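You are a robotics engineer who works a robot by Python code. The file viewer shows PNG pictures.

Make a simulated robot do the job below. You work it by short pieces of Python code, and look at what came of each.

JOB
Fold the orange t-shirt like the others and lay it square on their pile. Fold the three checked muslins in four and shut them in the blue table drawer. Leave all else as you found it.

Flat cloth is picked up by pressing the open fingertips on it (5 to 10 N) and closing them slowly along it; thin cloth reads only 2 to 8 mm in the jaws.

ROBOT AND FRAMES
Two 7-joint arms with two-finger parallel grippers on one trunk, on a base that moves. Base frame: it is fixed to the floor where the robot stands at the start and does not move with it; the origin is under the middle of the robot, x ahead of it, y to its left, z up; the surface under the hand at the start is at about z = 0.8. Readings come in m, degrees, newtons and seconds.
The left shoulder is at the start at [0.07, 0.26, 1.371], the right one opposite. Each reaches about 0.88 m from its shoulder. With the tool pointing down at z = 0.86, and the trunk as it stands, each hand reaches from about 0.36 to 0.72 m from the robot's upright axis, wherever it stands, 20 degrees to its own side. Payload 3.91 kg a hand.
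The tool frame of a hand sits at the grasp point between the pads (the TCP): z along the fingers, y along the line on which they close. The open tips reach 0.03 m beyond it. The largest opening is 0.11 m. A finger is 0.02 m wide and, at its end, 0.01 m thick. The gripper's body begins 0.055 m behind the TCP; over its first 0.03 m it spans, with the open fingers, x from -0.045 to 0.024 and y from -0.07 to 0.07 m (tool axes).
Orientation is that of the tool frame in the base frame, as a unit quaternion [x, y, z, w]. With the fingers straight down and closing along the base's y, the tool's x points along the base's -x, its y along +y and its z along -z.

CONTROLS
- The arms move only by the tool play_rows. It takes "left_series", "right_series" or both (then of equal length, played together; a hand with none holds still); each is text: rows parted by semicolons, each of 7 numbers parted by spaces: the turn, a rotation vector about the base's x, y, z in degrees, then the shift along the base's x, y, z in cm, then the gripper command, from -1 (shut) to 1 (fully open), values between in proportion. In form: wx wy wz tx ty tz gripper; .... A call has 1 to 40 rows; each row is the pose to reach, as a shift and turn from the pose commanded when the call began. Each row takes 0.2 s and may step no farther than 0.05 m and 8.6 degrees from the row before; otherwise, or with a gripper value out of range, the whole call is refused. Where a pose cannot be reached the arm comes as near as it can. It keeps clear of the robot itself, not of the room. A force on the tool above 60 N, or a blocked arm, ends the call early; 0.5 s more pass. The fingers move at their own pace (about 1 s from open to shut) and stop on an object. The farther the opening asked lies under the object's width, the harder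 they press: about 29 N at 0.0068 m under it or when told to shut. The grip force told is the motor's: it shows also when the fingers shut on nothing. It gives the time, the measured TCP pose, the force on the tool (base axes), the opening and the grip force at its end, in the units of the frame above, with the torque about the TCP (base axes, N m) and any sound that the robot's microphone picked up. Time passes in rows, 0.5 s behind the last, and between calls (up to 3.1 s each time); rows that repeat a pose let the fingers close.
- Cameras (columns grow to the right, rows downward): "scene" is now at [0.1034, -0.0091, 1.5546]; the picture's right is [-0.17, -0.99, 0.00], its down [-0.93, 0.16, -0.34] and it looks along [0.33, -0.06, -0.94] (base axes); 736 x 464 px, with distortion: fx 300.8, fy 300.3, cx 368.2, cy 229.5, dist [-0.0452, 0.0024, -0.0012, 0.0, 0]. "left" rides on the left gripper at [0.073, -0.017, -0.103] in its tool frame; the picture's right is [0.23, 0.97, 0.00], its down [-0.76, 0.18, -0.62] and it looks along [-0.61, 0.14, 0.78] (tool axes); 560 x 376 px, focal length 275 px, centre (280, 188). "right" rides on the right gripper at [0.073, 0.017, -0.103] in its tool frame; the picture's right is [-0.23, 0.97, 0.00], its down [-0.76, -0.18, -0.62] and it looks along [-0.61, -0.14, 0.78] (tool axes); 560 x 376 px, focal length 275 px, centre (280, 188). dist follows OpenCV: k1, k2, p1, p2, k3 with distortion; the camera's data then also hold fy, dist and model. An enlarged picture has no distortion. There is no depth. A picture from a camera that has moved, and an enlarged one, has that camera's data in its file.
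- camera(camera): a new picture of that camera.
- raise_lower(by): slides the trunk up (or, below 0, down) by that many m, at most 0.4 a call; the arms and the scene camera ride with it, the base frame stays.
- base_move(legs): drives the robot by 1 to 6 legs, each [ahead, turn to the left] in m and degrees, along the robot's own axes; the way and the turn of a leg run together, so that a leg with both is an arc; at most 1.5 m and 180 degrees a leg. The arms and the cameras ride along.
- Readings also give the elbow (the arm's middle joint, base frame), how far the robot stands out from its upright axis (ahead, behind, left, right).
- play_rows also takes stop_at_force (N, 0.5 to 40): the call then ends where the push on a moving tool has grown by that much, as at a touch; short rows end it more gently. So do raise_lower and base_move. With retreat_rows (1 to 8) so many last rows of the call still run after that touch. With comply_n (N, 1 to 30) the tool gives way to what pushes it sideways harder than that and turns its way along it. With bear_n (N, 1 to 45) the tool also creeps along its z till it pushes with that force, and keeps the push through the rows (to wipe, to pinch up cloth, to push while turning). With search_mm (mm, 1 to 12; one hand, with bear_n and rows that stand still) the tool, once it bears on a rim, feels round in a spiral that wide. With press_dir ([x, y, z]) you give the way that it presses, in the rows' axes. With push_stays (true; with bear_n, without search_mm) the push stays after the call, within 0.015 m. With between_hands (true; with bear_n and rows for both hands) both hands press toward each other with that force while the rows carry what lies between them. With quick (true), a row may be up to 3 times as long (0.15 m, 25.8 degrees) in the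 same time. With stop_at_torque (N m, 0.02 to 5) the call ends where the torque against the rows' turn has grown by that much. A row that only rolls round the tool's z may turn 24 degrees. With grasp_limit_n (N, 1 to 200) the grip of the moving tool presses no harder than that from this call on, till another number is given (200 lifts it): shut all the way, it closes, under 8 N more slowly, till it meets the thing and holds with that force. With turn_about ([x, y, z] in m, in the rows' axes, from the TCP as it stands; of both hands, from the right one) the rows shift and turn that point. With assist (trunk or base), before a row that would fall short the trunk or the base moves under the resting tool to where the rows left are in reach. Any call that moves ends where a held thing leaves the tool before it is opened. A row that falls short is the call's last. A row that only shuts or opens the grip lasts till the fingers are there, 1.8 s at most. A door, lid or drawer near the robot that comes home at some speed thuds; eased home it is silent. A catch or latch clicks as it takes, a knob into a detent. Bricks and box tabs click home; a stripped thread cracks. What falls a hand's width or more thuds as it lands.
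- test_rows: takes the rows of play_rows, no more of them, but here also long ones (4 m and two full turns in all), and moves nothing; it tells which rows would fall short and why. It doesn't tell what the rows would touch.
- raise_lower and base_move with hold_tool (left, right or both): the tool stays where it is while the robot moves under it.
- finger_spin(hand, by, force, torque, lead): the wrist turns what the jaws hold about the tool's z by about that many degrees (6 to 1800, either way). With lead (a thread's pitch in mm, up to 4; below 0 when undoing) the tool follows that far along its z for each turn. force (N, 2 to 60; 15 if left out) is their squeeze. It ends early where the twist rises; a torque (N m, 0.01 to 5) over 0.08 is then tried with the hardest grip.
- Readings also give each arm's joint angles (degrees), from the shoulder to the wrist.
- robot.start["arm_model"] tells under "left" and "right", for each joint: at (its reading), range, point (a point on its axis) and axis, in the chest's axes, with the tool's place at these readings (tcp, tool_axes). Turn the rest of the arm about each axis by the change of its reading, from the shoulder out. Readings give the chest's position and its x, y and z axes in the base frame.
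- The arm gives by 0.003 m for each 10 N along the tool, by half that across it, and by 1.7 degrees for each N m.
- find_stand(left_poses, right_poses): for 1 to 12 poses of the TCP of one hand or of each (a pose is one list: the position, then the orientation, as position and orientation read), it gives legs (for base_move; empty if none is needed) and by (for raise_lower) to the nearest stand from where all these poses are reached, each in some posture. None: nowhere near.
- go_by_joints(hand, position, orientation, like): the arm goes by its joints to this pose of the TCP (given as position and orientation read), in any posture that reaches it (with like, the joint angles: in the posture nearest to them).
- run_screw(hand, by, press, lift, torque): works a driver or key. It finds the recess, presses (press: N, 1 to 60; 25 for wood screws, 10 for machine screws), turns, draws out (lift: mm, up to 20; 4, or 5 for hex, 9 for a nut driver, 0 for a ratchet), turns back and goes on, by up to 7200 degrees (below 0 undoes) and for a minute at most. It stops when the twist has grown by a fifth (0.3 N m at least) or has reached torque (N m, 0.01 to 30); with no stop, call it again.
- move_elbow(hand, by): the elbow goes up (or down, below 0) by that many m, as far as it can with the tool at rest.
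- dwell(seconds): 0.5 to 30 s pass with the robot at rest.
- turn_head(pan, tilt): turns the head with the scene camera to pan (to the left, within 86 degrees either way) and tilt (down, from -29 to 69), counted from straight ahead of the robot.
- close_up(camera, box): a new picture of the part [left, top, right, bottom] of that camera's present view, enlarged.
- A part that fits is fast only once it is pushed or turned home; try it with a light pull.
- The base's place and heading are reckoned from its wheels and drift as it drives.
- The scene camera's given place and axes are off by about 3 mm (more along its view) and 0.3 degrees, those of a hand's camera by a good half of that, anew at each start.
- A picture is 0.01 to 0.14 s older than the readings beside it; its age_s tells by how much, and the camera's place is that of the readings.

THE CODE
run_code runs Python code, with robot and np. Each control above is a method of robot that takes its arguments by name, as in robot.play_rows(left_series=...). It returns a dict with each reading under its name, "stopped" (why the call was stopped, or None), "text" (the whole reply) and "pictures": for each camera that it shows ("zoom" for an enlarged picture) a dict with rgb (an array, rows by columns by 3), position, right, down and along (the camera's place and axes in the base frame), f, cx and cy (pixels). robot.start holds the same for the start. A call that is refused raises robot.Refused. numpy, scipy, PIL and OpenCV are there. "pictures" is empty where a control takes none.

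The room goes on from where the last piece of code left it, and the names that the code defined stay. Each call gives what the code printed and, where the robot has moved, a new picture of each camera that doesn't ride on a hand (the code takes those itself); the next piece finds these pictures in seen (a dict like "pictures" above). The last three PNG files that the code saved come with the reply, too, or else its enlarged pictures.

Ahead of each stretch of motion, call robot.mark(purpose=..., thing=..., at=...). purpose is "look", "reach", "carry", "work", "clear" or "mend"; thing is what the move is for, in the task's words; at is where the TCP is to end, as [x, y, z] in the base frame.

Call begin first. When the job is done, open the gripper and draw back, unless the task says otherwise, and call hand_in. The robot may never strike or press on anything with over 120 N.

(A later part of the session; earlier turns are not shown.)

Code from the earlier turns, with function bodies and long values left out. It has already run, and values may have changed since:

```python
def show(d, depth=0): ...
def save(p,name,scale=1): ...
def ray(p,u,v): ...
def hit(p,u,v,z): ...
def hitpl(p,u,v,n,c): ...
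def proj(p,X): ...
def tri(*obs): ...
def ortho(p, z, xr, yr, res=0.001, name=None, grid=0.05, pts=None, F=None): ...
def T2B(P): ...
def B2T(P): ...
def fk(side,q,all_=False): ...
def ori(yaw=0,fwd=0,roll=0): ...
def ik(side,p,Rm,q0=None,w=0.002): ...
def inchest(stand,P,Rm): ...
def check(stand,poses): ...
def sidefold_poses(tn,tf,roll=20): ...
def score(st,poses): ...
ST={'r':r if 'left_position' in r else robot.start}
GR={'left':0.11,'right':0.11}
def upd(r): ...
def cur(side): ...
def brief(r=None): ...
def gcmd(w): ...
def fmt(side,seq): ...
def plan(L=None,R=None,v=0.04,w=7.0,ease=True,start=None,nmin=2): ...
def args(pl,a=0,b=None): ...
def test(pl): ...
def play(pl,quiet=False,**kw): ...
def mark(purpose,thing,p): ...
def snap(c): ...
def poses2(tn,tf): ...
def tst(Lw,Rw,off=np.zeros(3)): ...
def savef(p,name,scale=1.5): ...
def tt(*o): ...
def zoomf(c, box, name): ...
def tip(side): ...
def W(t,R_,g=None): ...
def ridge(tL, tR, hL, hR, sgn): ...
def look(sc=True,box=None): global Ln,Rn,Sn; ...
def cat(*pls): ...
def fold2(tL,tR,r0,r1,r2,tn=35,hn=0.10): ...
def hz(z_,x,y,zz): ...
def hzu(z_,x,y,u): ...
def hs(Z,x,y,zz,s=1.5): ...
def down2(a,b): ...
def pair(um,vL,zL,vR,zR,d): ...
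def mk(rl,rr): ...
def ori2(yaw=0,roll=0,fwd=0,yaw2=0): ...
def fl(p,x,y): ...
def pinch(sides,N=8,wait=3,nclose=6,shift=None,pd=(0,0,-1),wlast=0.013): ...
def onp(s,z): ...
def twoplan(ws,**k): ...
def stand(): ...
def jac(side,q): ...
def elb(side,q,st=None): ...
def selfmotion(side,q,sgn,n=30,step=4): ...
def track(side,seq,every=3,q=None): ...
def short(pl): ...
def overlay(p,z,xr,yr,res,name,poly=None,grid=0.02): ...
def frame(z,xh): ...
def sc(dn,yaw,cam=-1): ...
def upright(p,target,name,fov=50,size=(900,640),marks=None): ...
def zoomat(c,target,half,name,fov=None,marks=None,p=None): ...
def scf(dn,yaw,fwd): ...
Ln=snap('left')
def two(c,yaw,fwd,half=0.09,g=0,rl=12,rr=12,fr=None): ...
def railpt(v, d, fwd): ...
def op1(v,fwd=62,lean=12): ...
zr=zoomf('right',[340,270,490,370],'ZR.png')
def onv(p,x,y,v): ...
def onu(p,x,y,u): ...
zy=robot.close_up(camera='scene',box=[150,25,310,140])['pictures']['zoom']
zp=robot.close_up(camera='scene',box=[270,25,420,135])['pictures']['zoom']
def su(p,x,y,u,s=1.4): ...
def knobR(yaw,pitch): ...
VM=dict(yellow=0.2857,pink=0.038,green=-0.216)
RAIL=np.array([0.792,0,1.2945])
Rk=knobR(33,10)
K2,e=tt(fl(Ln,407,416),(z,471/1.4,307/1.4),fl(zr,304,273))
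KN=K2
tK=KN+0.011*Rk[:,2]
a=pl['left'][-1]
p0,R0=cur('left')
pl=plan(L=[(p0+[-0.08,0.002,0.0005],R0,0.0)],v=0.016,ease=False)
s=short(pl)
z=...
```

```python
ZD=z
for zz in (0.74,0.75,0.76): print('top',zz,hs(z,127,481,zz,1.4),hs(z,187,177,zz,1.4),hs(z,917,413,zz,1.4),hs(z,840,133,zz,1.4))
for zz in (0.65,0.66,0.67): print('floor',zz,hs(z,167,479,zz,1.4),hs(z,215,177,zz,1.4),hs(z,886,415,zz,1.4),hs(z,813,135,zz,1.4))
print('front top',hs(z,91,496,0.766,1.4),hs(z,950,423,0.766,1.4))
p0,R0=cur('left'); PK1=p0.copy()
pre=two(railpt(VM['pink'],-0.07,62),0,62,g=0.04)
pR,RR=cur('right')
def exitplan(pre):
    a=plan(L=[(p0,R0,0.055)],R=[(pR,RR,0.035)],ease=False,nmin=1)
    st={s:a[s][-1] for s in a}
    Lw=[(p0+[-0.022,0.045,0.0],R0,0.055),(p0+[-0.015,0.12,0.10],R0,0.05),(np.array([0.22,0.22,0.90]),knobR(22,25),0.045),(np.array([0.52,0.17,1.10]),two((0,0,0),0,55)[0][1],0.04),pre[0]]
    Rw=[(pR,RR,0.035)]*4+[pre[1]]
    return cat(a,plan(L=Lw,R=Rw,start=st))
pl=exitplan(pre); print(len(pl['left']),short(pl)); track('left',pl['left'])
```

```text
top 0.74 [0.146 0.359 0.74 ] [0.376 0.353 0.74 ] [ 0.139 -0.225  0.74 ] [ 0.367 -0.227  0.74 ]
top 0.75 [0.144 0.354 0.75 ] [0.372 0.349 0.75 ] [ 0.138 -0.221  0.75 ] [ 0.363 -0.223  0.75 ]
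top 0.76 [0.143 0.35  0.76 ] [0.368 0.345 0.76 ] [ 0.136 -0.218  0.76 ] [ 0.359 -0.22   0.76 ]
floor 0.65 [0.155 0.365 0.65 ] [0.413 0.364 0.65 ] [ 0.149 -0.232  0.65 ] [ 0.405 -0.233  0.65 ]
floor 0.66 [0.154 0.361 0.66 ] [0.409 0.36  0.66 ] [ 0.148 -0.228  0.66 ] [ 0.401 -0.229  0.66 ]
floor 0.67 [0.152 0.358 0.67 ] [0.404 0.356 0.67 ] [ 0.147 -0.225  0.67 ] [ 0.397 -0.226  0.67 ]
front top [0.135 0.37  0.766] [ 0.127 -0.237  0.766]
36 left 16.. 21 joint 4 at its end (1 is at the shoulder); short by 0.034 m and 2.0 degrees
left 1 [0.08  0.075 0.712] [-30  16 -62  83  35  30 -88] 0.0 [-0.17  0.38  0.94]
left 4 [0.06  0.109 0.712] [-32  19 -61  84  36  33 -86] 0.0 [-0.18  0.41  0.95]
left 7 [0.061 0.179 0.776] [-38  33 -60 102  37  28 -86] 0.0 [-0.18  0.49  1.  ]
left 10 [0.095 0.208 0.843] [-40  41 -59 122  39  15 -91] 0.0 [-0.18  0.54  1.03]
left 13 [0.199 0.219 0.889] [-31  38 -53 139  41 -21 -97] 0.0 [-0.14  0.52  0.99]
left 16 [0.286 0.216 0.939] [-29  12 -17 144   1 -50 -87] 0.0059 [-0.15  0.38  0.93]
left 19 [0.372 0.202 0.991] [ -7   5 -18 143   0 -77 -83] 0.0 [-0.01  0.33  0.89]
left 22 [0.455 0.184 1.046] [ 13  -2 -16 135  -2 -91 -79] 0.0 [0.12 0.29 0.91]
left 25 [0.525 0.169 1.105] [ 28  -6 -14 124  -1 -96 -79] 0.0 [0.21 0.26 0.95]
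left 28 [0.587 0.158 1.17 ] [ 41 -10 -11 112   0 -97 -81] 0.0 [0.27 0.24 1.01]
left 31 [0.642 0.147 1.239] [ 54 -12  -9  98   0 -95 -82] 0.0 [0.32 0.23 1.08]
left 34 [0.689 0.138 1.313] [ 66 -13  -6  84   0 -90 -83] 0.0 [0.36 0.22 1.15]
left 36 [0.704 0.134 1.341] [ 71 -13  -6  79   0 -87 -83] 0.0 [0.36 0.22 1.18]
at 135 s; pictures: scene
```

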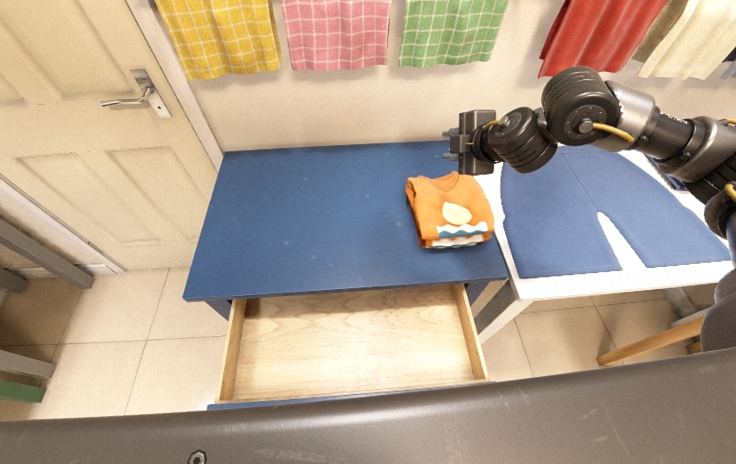

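```python
def exitplan(pre,fwd,more=[]):
    a=plan(L=[(p0,R0,0.055)],R=[(pR,RR,0.035)],ease=False,nmin=1)
    st={s:a[s][-1] for s in a}
    Lw=[(p0+[-0.022,0.045,0.0],R0,0.055),(p0+[-0.015,0.10,0.11],R0,0.05),(np.array([0.25,0.19,0.885]),knobR(28,12),0.045),(np.array([0.53,0.16,1.02]),two((0,0,0),0,66,rl=18)[0][1],0.04),(np.array([0.68,0.14,1.25]),two((0,0,0),0,(fwd+55)/2,rl=14)[0][1],0.04),pre[0]]+[m[0] for m in more]
    Rw=[(pR,RR,0.035)]*4+[(np.array([0.68,-0.08,1.25]),two((0,0,0),0,(fwd+55)/2,rr=14)[1][1],0.04),pre[1]]+[m[1] for m in more]
    return cat(a,plan(L=Lw,R=Rw,start=st))
for fwd in (55,50,45,40):
    pre=two(railpt(VM['pink'],-0.05,fwd),0,fwd,g=0.04); gr=two(railpt(VM['pink'],0.024,fwd),0,fwd,g=0.04)
    pl=exitplan(pre,fwd,[gr]); print(fwd,len(pl['left']),short(pl))
    check(stand(),[('g','left',gr[0][0],gr[0][1]),('g','right',gr[1][0],gr[1][1])])
```

```text
55 34 OK
g          left  err 0.0000 marg  21.6 [ 91  -1 -26  34 -45 -53 -27] elbow [0.38 0.29 1.3 ]
g          right err 0.0000 marg  24.3 [ 90   1 -25  36 -48 -53 -26] elbow [ 0.39 -0.21  1.3 ]
50 34 OK
g          left  err 0.0000 marg  17.4 [ 91  -6 -12  29 -35 -63 -45] elbow [0.38 0.27 1.31]
g          right err 0.0000 marg  20.2 [ 91  -3 -12  30 -40 -63 -42] elbow [ 0.38 -0.18  1.31]
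45 34 OK
g          left  err 0.0000 marg  13.3 [ 93 -10  -1  23 -17 -69 -66] elbow [0.38 0.25 1.32]
g          right err 0.0000 marg  16.4 [ 92  -7  -1  26 -25 -70 -60] elbow [ 0.38 -0.17  1.32]
40 34 left 33.. 34 the arm is stretched; short by 0.007 m and 0.0 degrees | right 33.. 34 joint 3 at its end (1 is at the shoulder); short by 0.034 m and 0.0 degrees
g          left  err 0.0054 marg   8.8 [ 99 -12   7  11   0 -68 -83] elbow [0.37 0.24 1.36]
g          right err 0.0016 marg   9.6 [ 99 -10   8  12   0 -69 -85] elbow [ 0.37 -0.15  1.36]
at 135 s; pictures: scene
```

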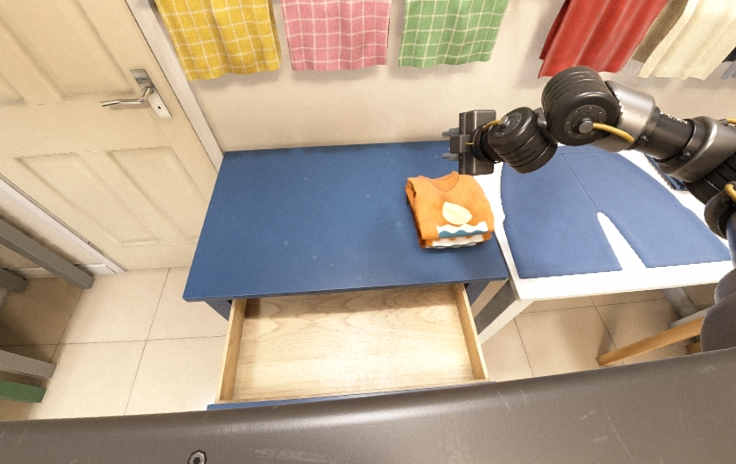

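```python
FW=48
pre=two(railpt(VM['pink'],-0.045,FW),0,FW,g=0.04)
pl=exitplan(pre,FW); s=short(pl); print(s)
if s=='OK':
    mark('reach','pink muslin',two(railpt(VM['pink'],0.02,FW),0,FW)[0][0])
    r=play(pl); look()
```

```text
OK
t 142.8 stopped None base [-0.0418, 0.069, -21.6] chest z 1.2704
  left [0.7347 0.1328 1.3432] z [ 0.72 -0.22 -0.66] y [ 0.68 -0.    0.73] F [0.2 0.2 0.4] open 0.039 gf 0.1 q [109   0 -60  26 -70 -25  11] el [0.36 0.28 1.41]
  right [ 0.7362 -0.0592  1.344 ] z [ 0.73  0.21 -0.65] y [-0.66  0.01 -0.75] F [-0.6 -0.2  0.3] open 0.0408 gf 0.0 q [111   6 -76  36 -68 -13  22] el [ 0.36 -0.22  1.42]
  > left joints allow a turn about the tool's z of: [240.0, -320.0]
  > right joints allow a turn about the tool's z of: [330.0, -240.0]
at 143 s; pictures: scene, L.png, R.png
```

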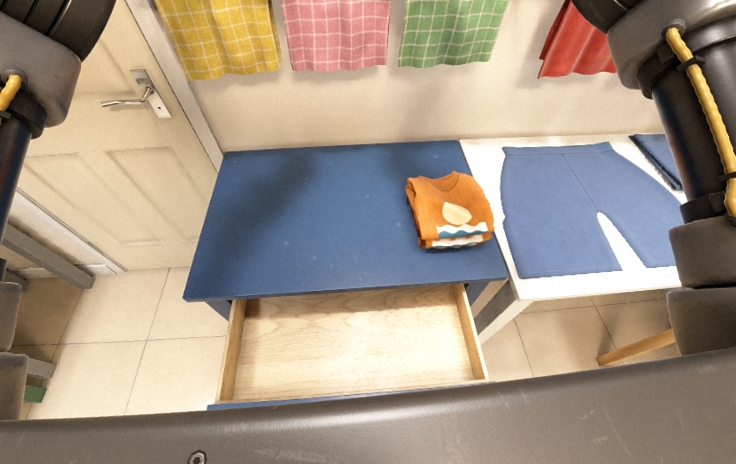

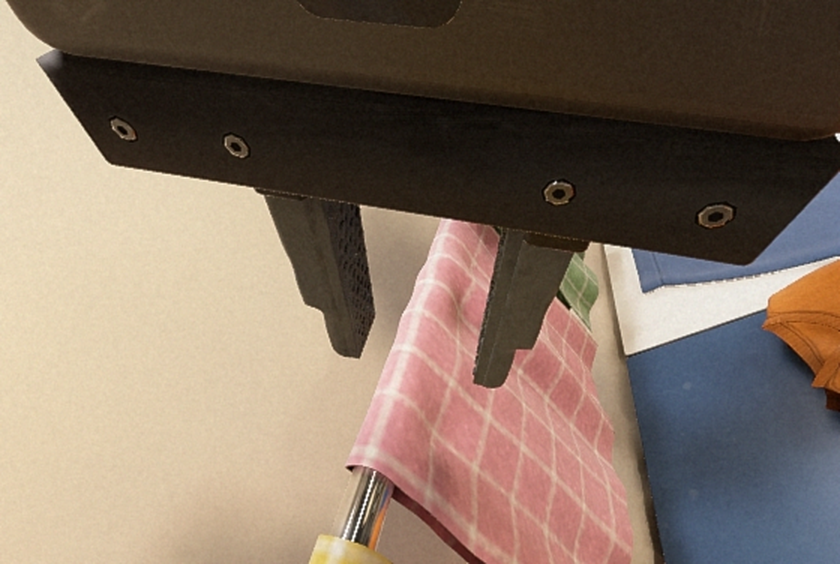

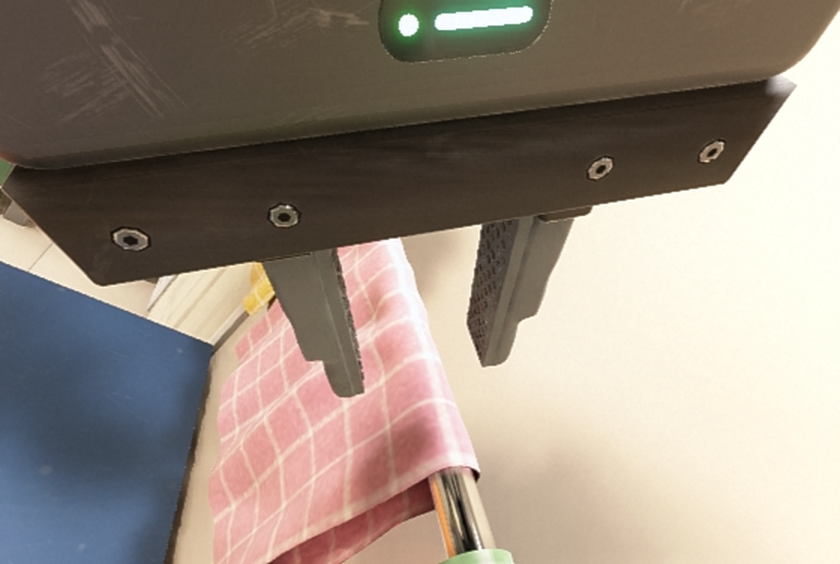

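```python
def railfit(obs):
    A=[];b=[]
    for p,x,y in obs:
        o,d=ray(p,x,y); o=B2T(o); d=B2T(d); n=np.array([d[2],-d[0]]); n/=np.linalg.norm(n); A.append(n); b.append(n@o[[0,2]])
    A=np.array(A);b=np.array(b); X=np.linalg.lstsq(A,b,rcond=None)[0]; return np.round(X,4),np.round(A@X-b,4)
zl=zoomf('left',[280,420,490,560],'L.png'); zr2=zoomf('right',[360,420,570,560],'R.png')
print(railfit([fl(Ln,365,510),(zy,830/1.4,184/1.4)]),railfit([fl(Rn,463,515),(zp,815/1.4,153/1.4)]))
def railoff(p,x,y,side):
    o,d=ray(*fl(p,x,y)); o=B2T(o); d=B2T(d); a=np.radians(FW); zt=np.array([np.sin(a),0,-np.cos(a)]); yt=np.array([np.cos(a),0,np.sin(a)])
    t=((RAIL-o)@zt)/(d@zt); X=o+t*d; return round(float((X-RAIL)@yt),4),round(float(X[1]),4)
print('L',railoff(Ln,345,512,'left'),railoff(Ln,386,515,'left'),'cloth',railoff(Ln,347,465,'left'),railoff(Ln,392,487,'left'))
print('R',railoff(Rn,441,520,'right'),railoff(Rn,486,514,'right'),'cloth',railoff(Rn,481,472,'right'),railoff(Rn,428,478,'right'))
```

```text
(array([0.8178, 1.283 ]), array([0., 0.])) (array([0.818 , 1.2813]), array([0., 0.]))
L (0.0115, 0.168) (-0.0032, 0.1653) cloth (0.017, 0.1513) (-0.0026, 0.1552)
R (-0.0044, -0.0934) (0.0117, -0.0954) cloth (0.0151, -0.0806) (-0.0053, -0.0778)
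at 143 s; pictures: L.png, R.png
```

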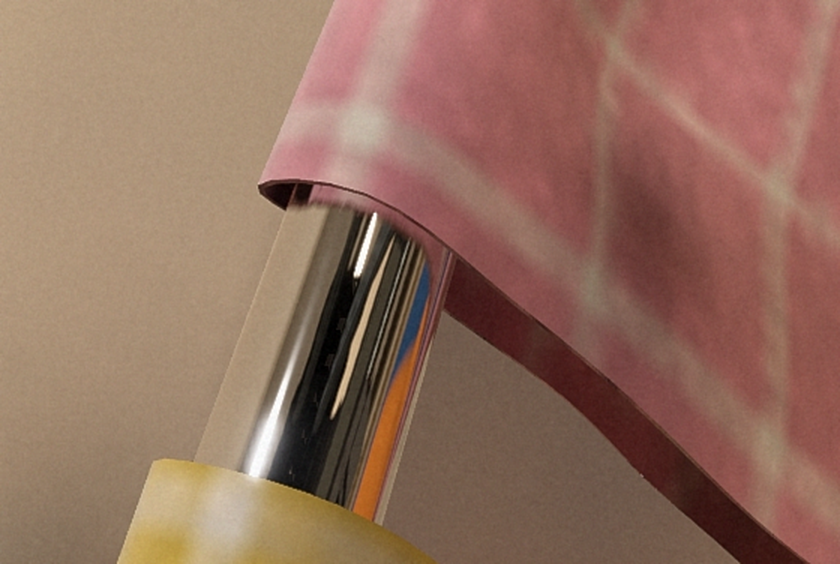

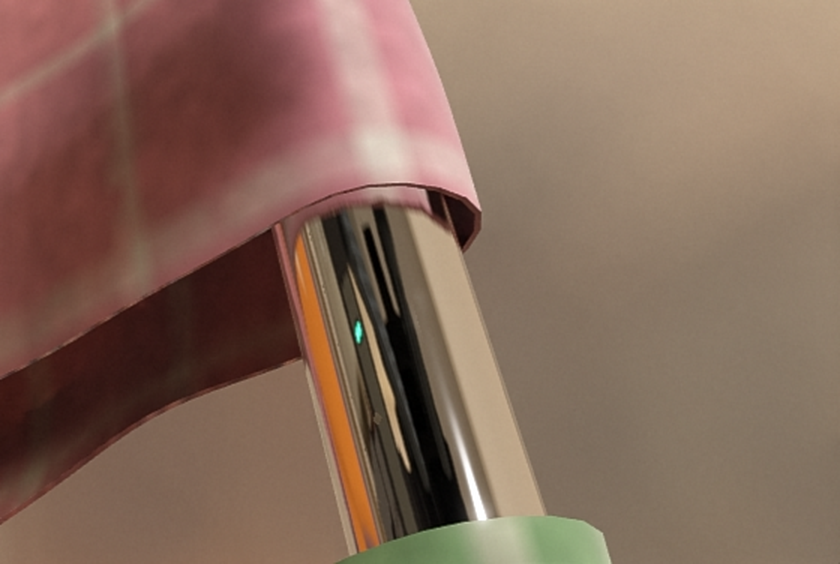

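```python
print('L top',tt(fl(zl,360,128),(zp,227/1.4,152/1.4)))
print('R top',tt(fl(zr2,373,155),(zp,771/1.4,132/1.4)))
print('L 2nd',tt(fl(zl,593,285),(zp,237/1.4,233/1.4)))
print('R 2nd',tt(fl(zr2,137,268),(zp,763/1.4,214/1.4)))
zl2=zoomf('left',[340,210,640,410],'L.png'); zr3=zoomf('right',[200,230,500,430],'R.png')
# rail width as a depth check
for p_,a,b in ((zl,(240,360),(415,385)),(zr2,(315,410),(500,380))):
    o,d1=ray(*fl(p_,*a)); o,d2=ray(*fl(p_,*b)); d1=B2T(d1); d2=B2T(d2); o=B2T(o)
    a1=np.arctan2(d1[2],d1[0]); a2=np.arctan2(d2[2],d2[0]); m=(a1+a2)/2; D=0.008/np.sin(abs(a1-a2)/2)
    print(np.round(o,4),np.degrees(m),D,o[0]+D*np.cos(m),o[2]+D*np.sin(m))
```

```text
L top (array([0.7938, 0.1466, 1.3031]), array([0.0013, 0.0013]))
R top (array([ 0.7969, -0.0725,  1.2991]), array([0.0004, 0.0004]))
L 2nd (array([0.7897, 0.1482, 1.2734]), array([0.001, 0.001]))
R 2nd (array([ 0.7921, -0.0702,  1.2695]), array([0.0001, 0.0001]))
[0.6594 0.2252 1.3883] -33.42465277610308 0.16495404233673708 0.7970490409284126 1.2974367316708797
[ 0.6617 -0.1514  1.387 ] -34.356737445902176 0.15546712374530475 0.7900070133332715 1.2992630893969124
at 143 s; pictures: L.png, R.png
```

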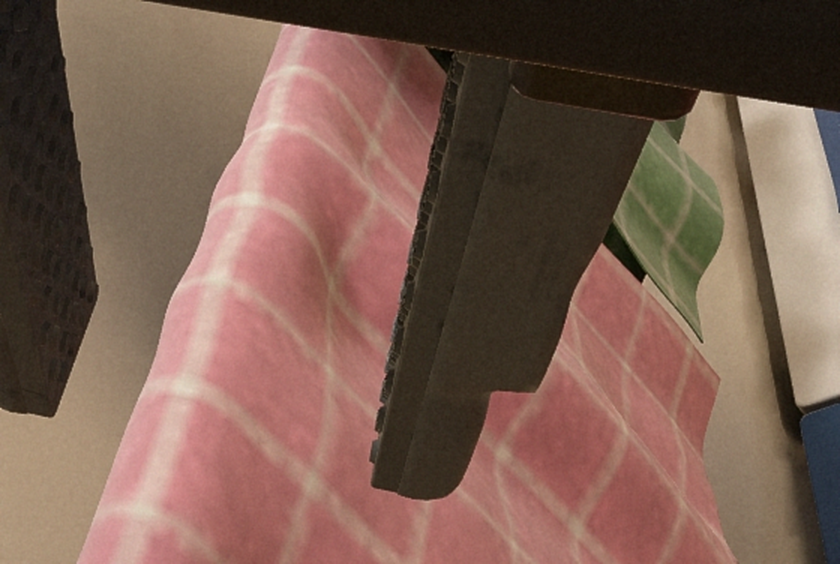

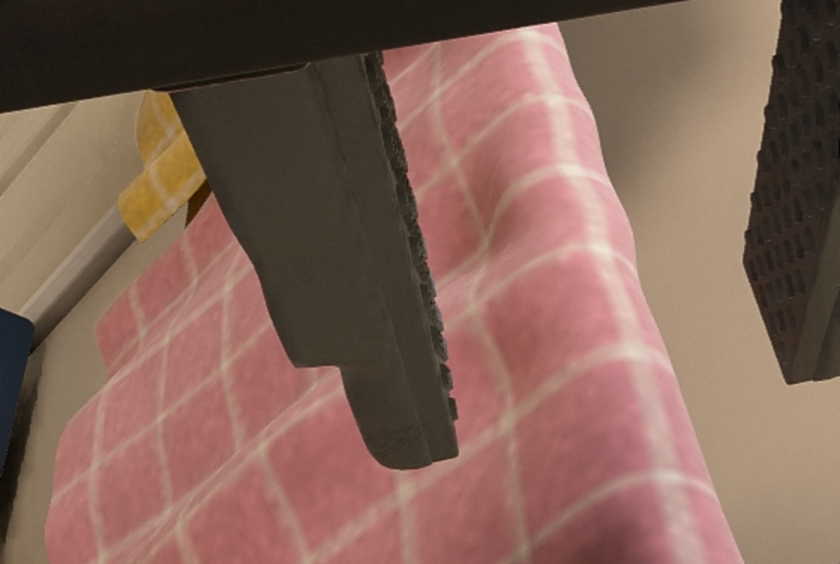

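```python
RAIL=np.array([0.803,0,1.2925])
a_=np.radians(FW); ZT=np.array([np.sin(a_),0,-np.cos(a_)]); YT=np.array([np.cos(a_),0,np.sin(a_)])
vp=VM['pink']
w1=two(railpt(vp,-0.015,FW)-0.001*YT,0,FW,g=0.04); w2=two(railpt(vp,0.021,FW)-0.003*YT,0,FW,g=0.04)
pl=twoplan([w1,w2],v=0.02); s=short(pl); print(s,len(pl['left']))
if s=='OK':
    for k in pl: pl[k]+=[(pl[k][-1][0],pl[k][-1][1],0.0)]
    r=play(pl,grasp_limit_n=4); look()
```

```text
OK 6
t 146.4 stopped None base [-0.0417, 0.0689, -21.6] chest z 1.2694
  left [0.7953 0.1342 1.2983] z [ 0.73 -0.21 -0.65] y [ 0.67 -0.    0.74] F [3.5 0.4 5.3] open 0.026 gf 2.8 q [100  -7 -13   9 -30 -54 -50] el [0.37 0.25 1.36]
  right [ 0.7953 -0.0589  1.298 ] z [ 0.73  0.21 -0.65] y [-0.67 -0.   -0.75] F [ 4.1 -0.2  4.1] open 0.0218 gf 3.0 q [ 110   -8 -137   14  -37   36   51] el [ 0.36 -0.13  1.38]
  > left joints allow a turn about the tool's z of: [120.0, -220.0]
  > right joints allow a turn about the tool's z of: [120.0, -230.0]
at 147 s; pictures: scene, L.png, R.png
```

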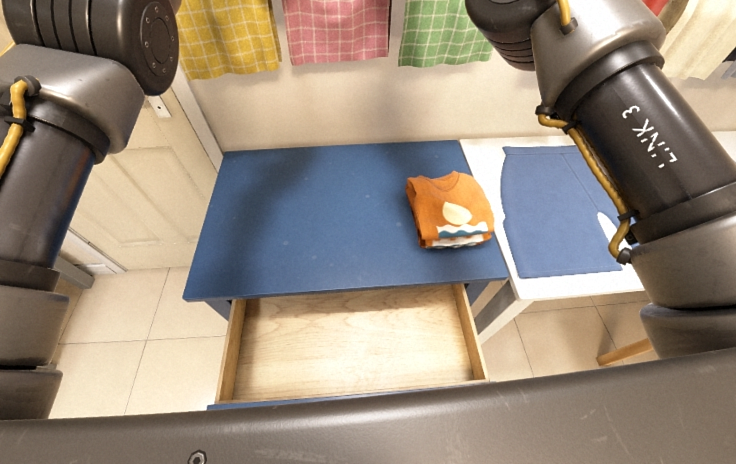

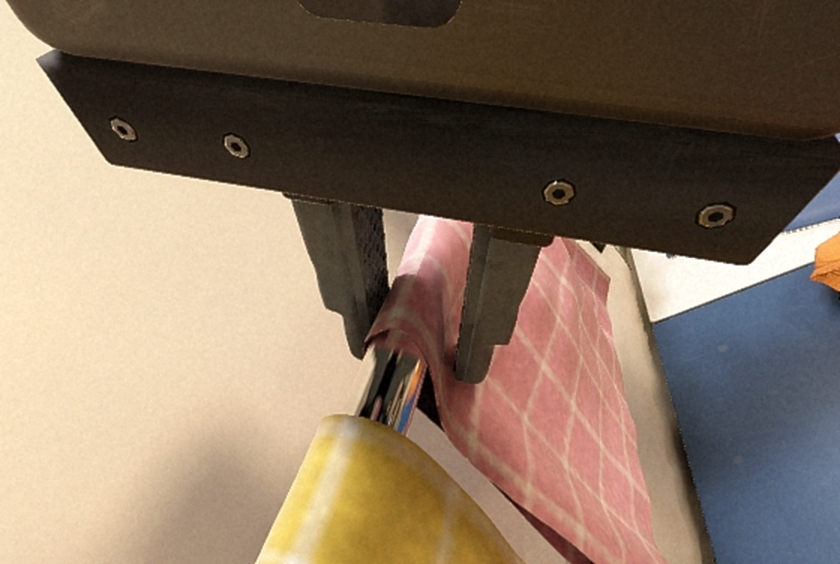

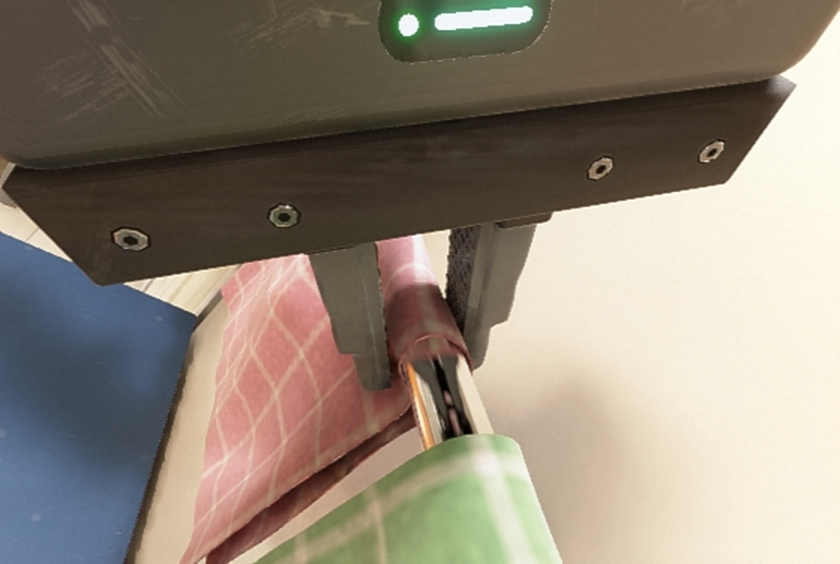

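```python
zl=zoomf('left',[290,270,530,430],'L.png'); zr2=zoomf('right',[310,280,550,440],'R.png')
```

```text
at 147 s; pictures: L.png, R.png
```

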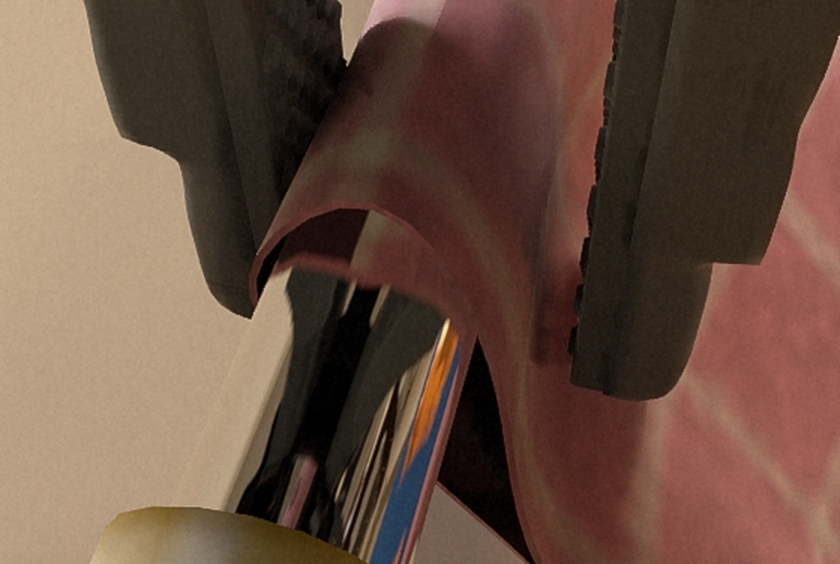

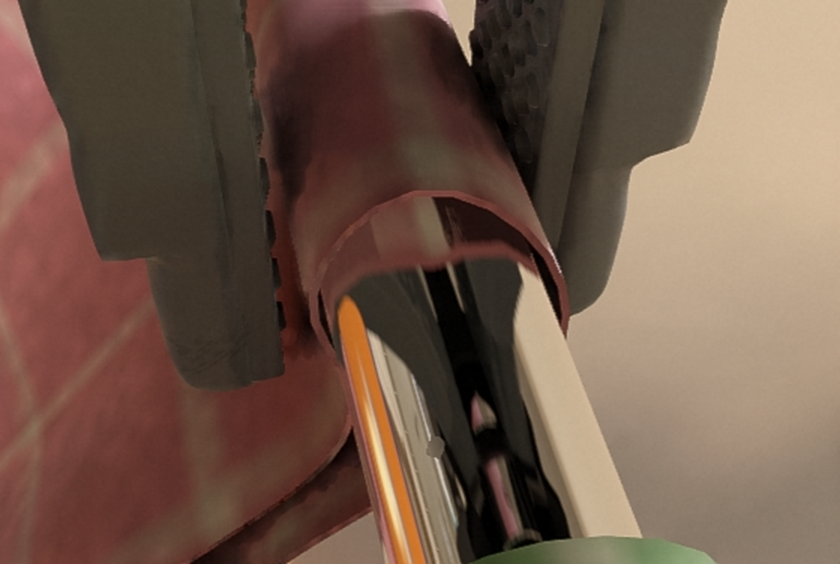

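```python
def rel(moves,g=0.0):
    """moves: list of (dL,dR) table-frame shifts from the commanded pose; returns rows args"""
    out={}
    for i,s in enumerate(('left','right')):
        out[s+'_series']='; '.join('0 0 0 %.3f %.3f %.3f %.3f'%(*(T2B(np.array(m[i],float))*100),gcmd(g)) for m in moves)
    return out
mark('work','pink muslin',cur('left')[0]-0.009*ZT)
mv=[(-d*ZT,-d*ZT) for d in (0.003,0.006,0.009)]+[(-0.009*ZT+f*0.0048*YT,-0.009*ZT+f*0.0028*YT) for f in (0.5,1,1,1)]
r=upd(robot.play_rows(**rel(mv),grasp_limit_n=4)); brief(r)
zl=zoomf('left',[290,270,530,430],'L.png'); zr2=zoomf('right',[310,280,550,440],'R.png')
```

```text
t 149.2 stopped None base [-0.0418, 0.069, -21.6] chest z 1.269
  left [0.7901 0.1344 1.3063] z [ 0.72 -0.21 -0.66] y [ 0.67 -0.    0.74] F [-1.2  0.4  0.8] open 0.0213 gf 3.6 q [ 98  -7 -10  15 -31 -59 -50] el [0.37 0.26 1.35]
  right [ 0.7893 -0.0581  1.3048] z [ 0.72  0.21 -0.66] y [-0.67 -0.01 -0.74] F [-1.9  0.4 -0.5] open 0.0203 gf 2.3 q [ 113   -7 -136   18  -38   35   52] el [ 0.36 -0.14  1.39]
  > left joints allow a turn about the tool's z of: [120.0, -290.0]
  > right joints allow a turn about the tool's z of: [120.0, -240.0]
at 150 s; pictures: scene, L.png, R.png
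```

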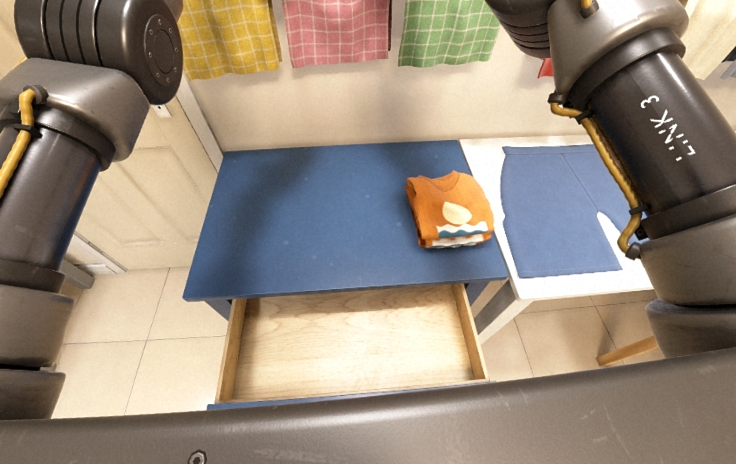

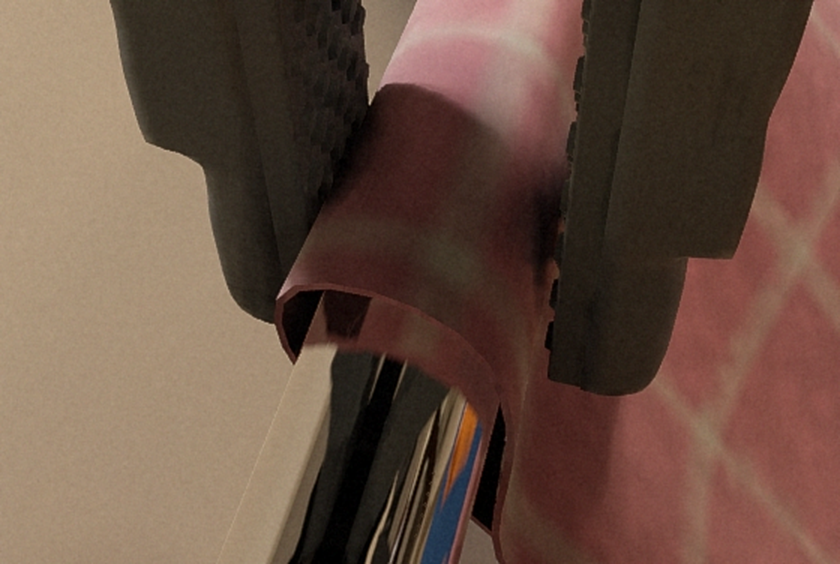

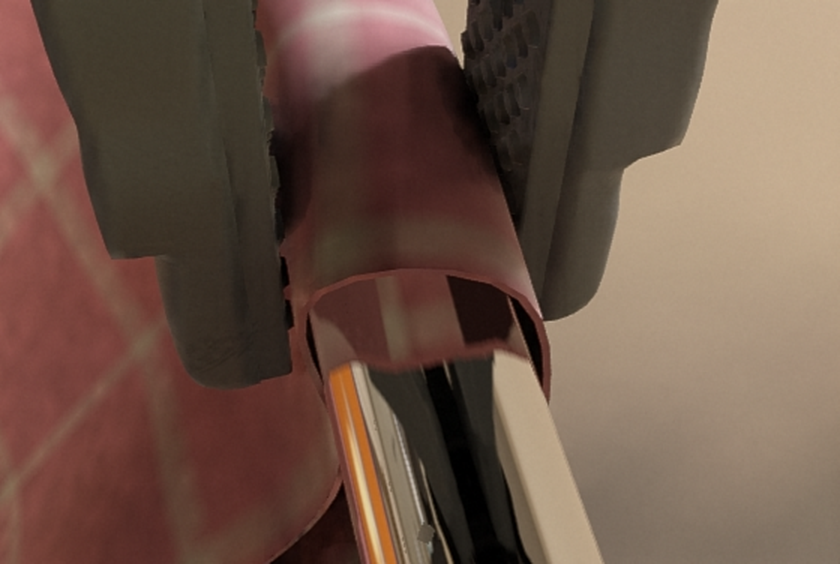

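```python
mark('work','pink muslin',cur('left')[0]-0.03*ZT)
ds=list(np.arange(0.002,0.0221,0.002))+[0.025,0.029]
mv=[(-d*ZT,-d*ZT-0.0003*YT) for d in ds]
r=upd(robot.play_rows(**rel(mv),grasp_limit_n=9)); brief(r)
look()
```

```text
t 153.0 stopped None base [-0.0418, 0.069, -21.6] chest z 1.269
  left [0.7697 0.1345 1.3253] z [ 0.73 -0.21 -0.65] y [0.67 0.   0.74] F [0.1 0.1 0.3] open 0.0021 gf 5.9 q [ 95  -5 -11  27 -44 -66 -37] el [0.38 0.27 1.33]
  right [ 0.7684 -0.0583  1.3242] z [ 0.73  0.21 -0.66] y [-0.67 -0.01 -0.74] F [-0.9 -0.2  0.6] open 0.0034 gf 0.2 q [ 118   -1 -125   33  -44   24   48] el [ 0.35 -0.18  1.43]
  > left joints allow a turn about the tool's z of: [140.0, -310.0]
  > right joints allow a turn about the tool's z of: [140.0, -240.0]
at 154 s; pictures: scene, L.png, R.png
```

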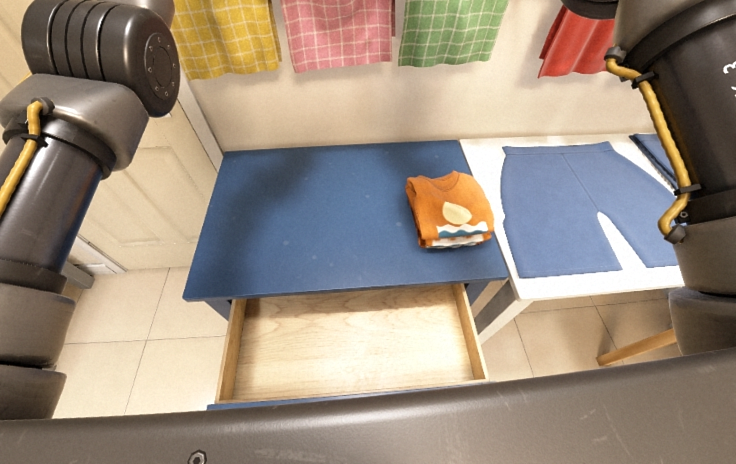

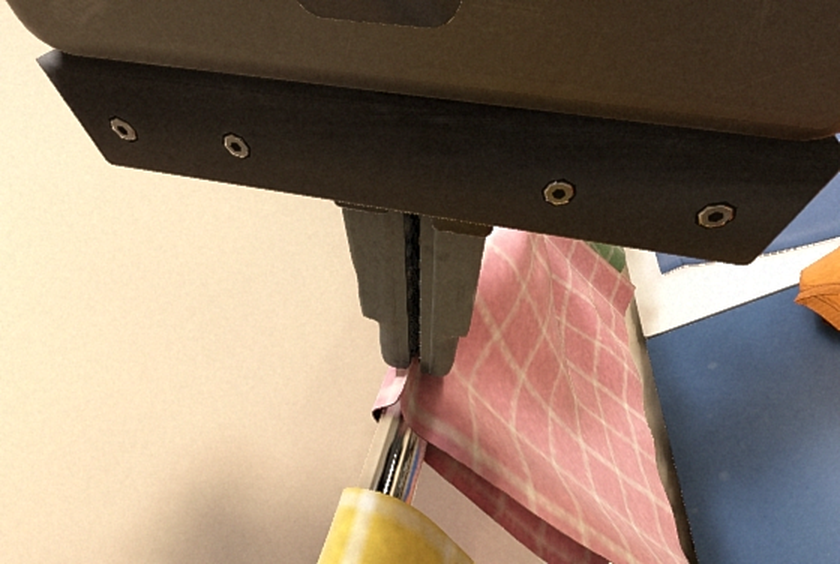

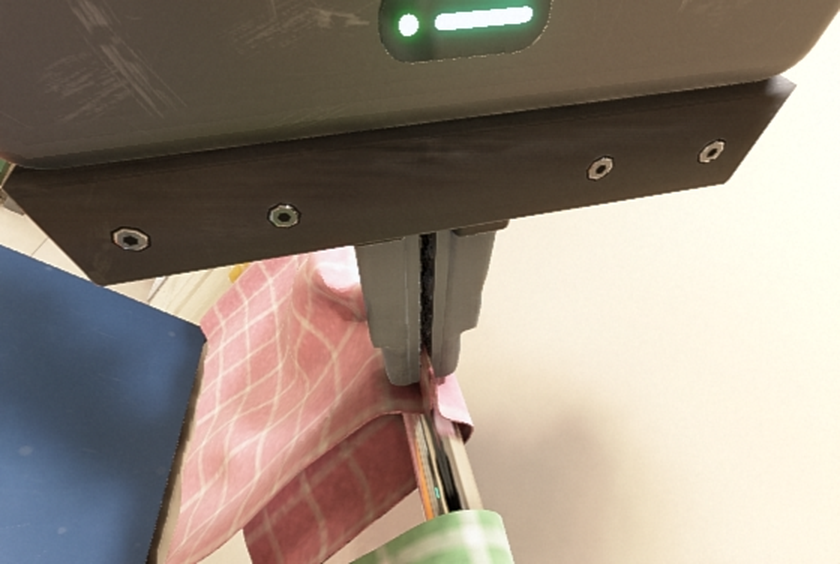

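```python
zl=zoomf('left',[320,310,530,450],'L.png'); zr2=zoomf('right',[320,310,530,450],'R.png')
t=robot.camera(camera='right'); print({k:v for k,v in t.items() if 'opening' in k or 'finger' in k}); print(gcmd(0.0))
```

```text
{}
-1.0
at 154 s; pictures: L.png, R.png
```

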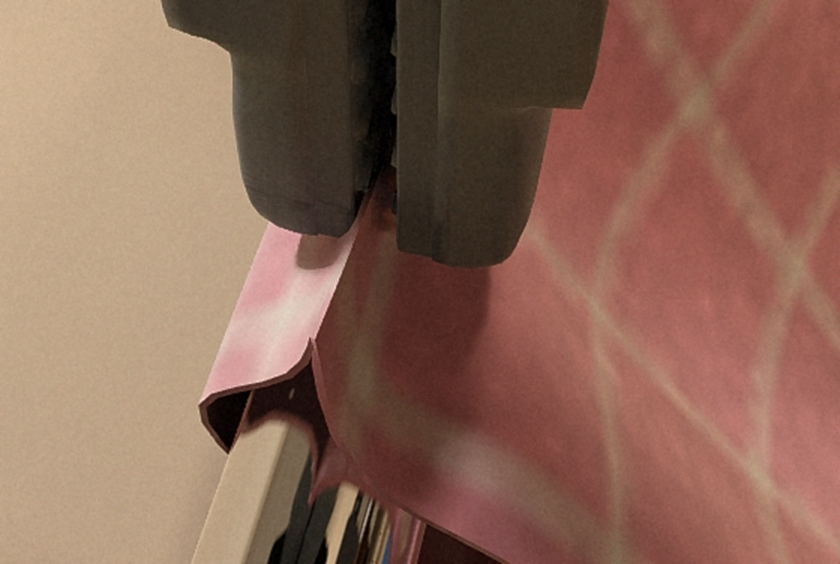

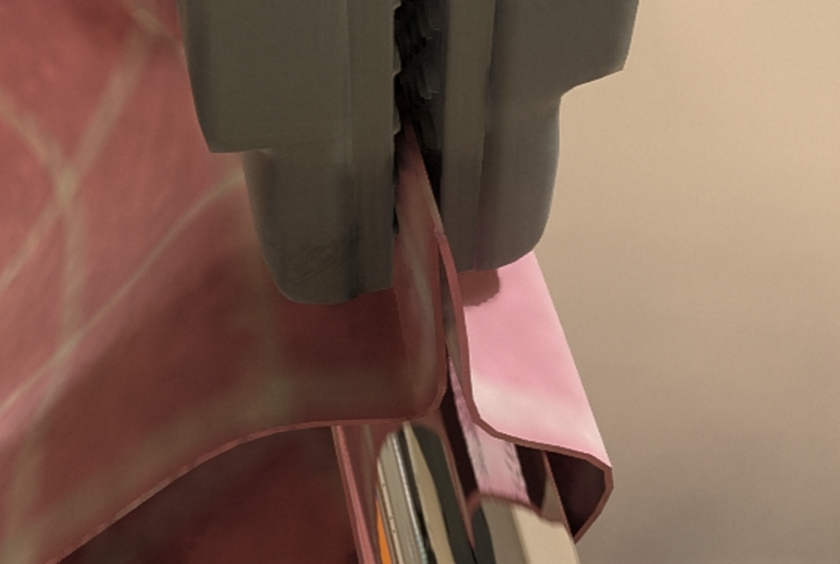

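```python
def dirv(yaw): return np.array([np.cos(np.radians(yaw)),np.sin(np.radians(yaw)),0])
def lay1(C,yaw,Lh=0.205,extra=0.03,fe=30,half=0.09):
    """C: where the middle of the halved cloth is to lie"""
    d=dirv(yaw); E=np.array([C[0],C[1],0.8])-d*Lh/2   # fold edge
    P=lambda s,h:E+d*s+[0,0,h]
    return [two(P(Lh+extra+0.01,Lh+0.04),yaw,42,half),two(P(Lh+extra-0.02,Lh-0.01),yaw,40,half),two(P(Lh/2+extra*0.4,Lh/2),yaw,35,half),two(P(0.035,0.03),yaw,fe,half),two(P(0.003,0.014),yaw,fe,half)]
def off_rail(v,vt,yaw):
    return [two((0.73,v,1.36),0,48),two((0.61,v*0.7+vt*0.3,1.33),0,50),two((0.60,(v+vt)/2,1.20),yaw*0.5,48)]
def op2w(C,yaw2,half=0.075,rl=14,g=0.04,z=0.807): return two((C[0],C[1],z),yaw2,0,half,g,rl,rl)
def todrawer(C,yaw2,vd=0.064,half=0.075,rl=14):
    return [two((C[0]-0.02,C[1],0.96),yaw2*0.9,3,half,0,rl,rl),two((0.30,vd,0.93),yaw2*0.1,8,half,0,rl,rl),two((0.31,vd,0.78),0,10,half,0,rl,rl),two((0.235,vd,0.675),0,0,half,0,rl,rl)]
for yaw,C in ((0,(0.52,0.08)),(45,(0.53,0.18)),(-45,(0.53,0.09)),(25,(0.53,0.14)),(-25,(0.53,0.08))):
  for yaw2 in ([yaw+90,yaw-90] if yaw==0 else [yaw-90*np.sign(yaw)]):
    l1=lay1(C,yaw); vt=(l1[0][0][0][1]+l1[0][1][0][1])/2
    a=twoplan(off_rail(0.038,vt,yaw)+l1)
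    st={s:a[s][-1] for s in a}
    up=two((C[0]-0.04,C[1],0.90),(yaw+yaw2)/2,15,0.085,0.04)
    b=twoplan([up,op2w(C,yaw2,z=0.85),op2w(C,yaw2)]+todrawer(C,yaw2),start=st)
    print(yaw,yaw2,len(a['left']),short(a),'||',len(b['left']),short(cat(a,b)))
```

```text
0 90 24 left 6.. 18 joint 6 at its end (1 is at the shoulder); short by 0.017 m and 0.0 degrees || 45 left 4.. 35 joint 6 at its end (1 is at the shoulder); short by 0.026 m and 0.0 degrees | right 20.. 24 joint 3 at its end (1 is at the shoulder); short by 0.032 m and 14.0 degrees
0 -90 24 left 6.. 18 joint 6 at its end (1 is at the shoulder); short by 0.017 m and 0.0 degrees || 45 left 4.. 35 joint 6 at its end (1 is at the shoulder); short by 0.026 m and 0.0 degrees | right 20.. 26 joint 5, 7 at its end (1 is at the shoulder); short by 0.004 m and 3.0 degrees
45 -45 26 left 6.. 26 joint 6 at its end (1 is at the shoulder); short by 0.015 m and 0.0 degrees || 41 left 4.. 34 joint 6 at its end (1 is at the shoulder); short by 0.044 m and 0.0 degrees
-45 45 25 left 6.. 21 joint 6 at its end (1 is at the shoulder); short by 0.009 m and 0.0 degrees | right 20.. 25 the arm would meet the other arm; short by 0.037 m and 1.0 degrees || 41 left 3.. 32 joint 6 at its end (1 is at the shoulder); short by 0.008 m and 0.0 degrees | right 10.. 23 the arm would meet the other arm; short by 0.048 m and 1.0 degrees
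25 -65 26 left 6.. 12 joint 6 at its end (1 is at the shoulder); short by 0.01 m and 0.0 degrees || 42 left 21.. 24 joint 3 at its end (1 is at the shoulder); short by 0.008 m and 3.0 degrees
-25 65 25 left 6.. 25 joint 6 at its end (1 is at the shoulder); short by 0.011 m and 0.0 degrees || 42 left 4.. 31 joint 6 at its end (1 is at the shoulder); short by 0.016 m and 0.0 degrees | right 21.. 24 joint 3 at its end (1 is at the shoulder); short by 0.023 m and 8.0 degrees
at 154 s; pictures: scene
```

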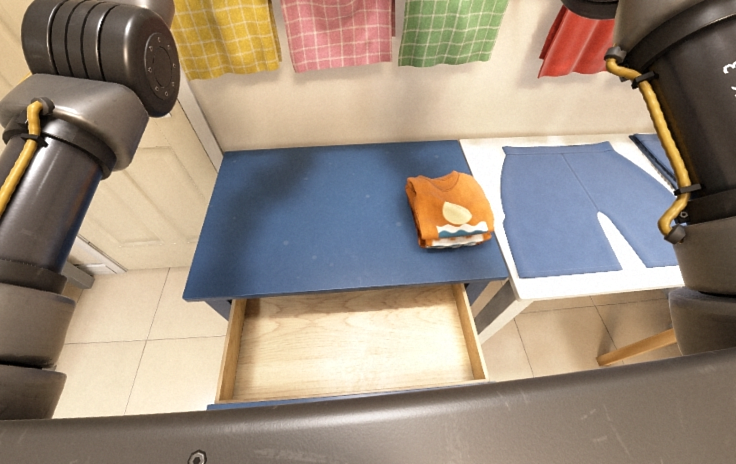

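```python
for s,sg in (('left',1),('right',-1)):
    q=ST['r'][s+'_joint angles']; print(s,np.round(q),np.round(elb(s,q),3),np.round(B2T(ST['r'][s+'_elbow']),3))
    for x in selfmotion(s,q,sg,n=36,step=5)[2::4]: print('   ',np.round(x).astype(int),np.round(elb(s,x),3))
```

```text
left [ 95.  -5. -11.  27. -44. -66. -37.] [0.378 0.27  1.334] [0.378 0.27  1.334]
    [ 99  -4 -18  21 -48 -59 -30] [0.374 0.272 1.357]
    [104  -5 -28  11 -51 -48 -25] [0.363 0.263 1.389]
right [ 118.   -1. -125.   33.  -44.   24.   48.] [ 0.348 -0.178  1.432] [ 0.348 -0.178  1.432]
    [ 116   -2 -117   27  -50   21   39] [ 0.352 -0.17   1.422]
    [ 114   -5 -109   16  -56   19   28] [ 0.353 -0.145  1.41 ]
    [ 112  -11 -117    4  -56   28   28] [ 0.352 -0.112  1.393]
at 154 s; pictures: none, as the robot has not moved
```

```python
for f2 in (55,62,70):
    pl=twoplan([two((0.735,0.038,1.355),0,50),two((0.61,0.05,1.335),0,f2)],v=0.03); print(f2,len(pl['left']),short(pl))
    if short(pl)=='OK': break
track('right',pl['right']); track('left',pl['left'])
```

```text
55 9 OK
right 1 [ 0.762 -0.058  1.334] [ 120    0 -124   36  -45   22   49] 0.0 [ 0.34 -0.19  1.44]
right 4 [ 0.702 -0.058  1.374] [ 129   10 -117   61  -49   10   56] 0.0 [ 0.31 -0.25  1.5 ]
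right 7 [ 0.62  -0.051  1.364] [ 135   18 -113   89  -52   -4   70] 0.0 [ 0.28 -0.3   1.52]
right 9 [ 0.586 -0.046  1.352] [ 136   20 -112   99  -54  -10   76] 0.0 [ 0.27 -0.31  1.52]
left 1 [0.763 0.134 1.335] [ 95  -5 -10  30 -46 -68 -35] 0.0 [0.38 0.27 1.33]
left 4 [0.701 0.134 1.374] [ 91  -9   6  49 -71 -88 -18] 0.0 [0.38 0.26 1.31]
left 7 [0.62  0.142 1.364] [  74  -23   15   90  -41 -112  -58] 0.0 [0.35 0.17 1.2 ]
left 9 [0.586 0.146 1.352] [  68  -19    2  102  -17 -115  -72] 0.0001 [0.35 0.19 1.16]
at 154 s; pictures: scene
```

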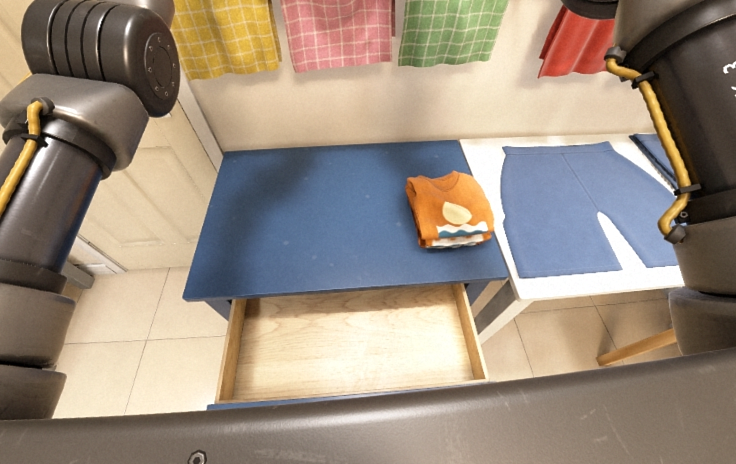

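```python
pl=twoplan([two((0.745,0.038,1.345),0,62),two((0.62,0.05,1.31),0,80)],v=0.03); print(len(pl['left']),short(pl))
track('left',pl['left'],1)
q=ST['r']['left_joint angles']
for x in selfmotion('left',q,1,n=12,step=3)[1::2]:
    print('start',np.round(x).astype(int),np.round(elb('left',x),3))
```

```text
9 OK
left 1 [0.762 0.134 1.333] [ 92  -4 -11  36 -48 -68 -33] 0.0 [0.38 0.27 1.31]
left 2 [0.745 0.134 1.348] [ 88  -4 -10  49 -52 -72 -28] 0.0 [0.38 0.28 1.28]
left 3 [0.722 0.134 1.359] [ 83  -4  -9  63 -57 -76 -25] 0.0 [0.38 0.28 1.25]
left 4 [0.698 0.135 1.358] [ 78  -4  -7  74 -60 -79 -22] 0.0 [0.38 0.28 1.22]
left 5 [0.673 0.136 1.356] [ 73  -5  -6  84 -63 -81 -21] 0.0 [0.38 0.28 1.19]
left 6 [0.647 0.139 1.35 ] [ 69  -6  -4  93 -66 -83 -20] 0.0 [0.37 0.27 1.16]
left 7 [0.621 0.142 1.337] [ 64  -8  -2 102 -69 -86 -21] 0.0 [0.36 0.26 1.13]
left 8 [0.601 0.145 1.323] [ 59 -10   1 108 -71 -87 -23] 0.0 [0.34 0.24 1.11]
left 9 [0.591 0.146 1.315] [ 57 -11   2 111 -72 -87 -24] 0.0 [0.34 0.24 1.09]
start [ 97  -5 -14  25 -46 -63 -34] [0.377 0.272 1.343]
start [ 98  -4 -17  22 -48 -60 -31] [0.375 0.272 1.352]
start [100  -4 -20  20 -49 -57 -29] [0.373 0.272 1.361]
start [101  -4 -23  17 -50 -54 -27] [0.37  0.27  1.371]
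start [103  -5 -26  14 -51 -51 -26] [0.367 0.267 1.38 ]
start [105  -5 -29  11 -51 -47 -25] [0.363 0.262 1.39 ]
at 154 s; pictures: scene
```

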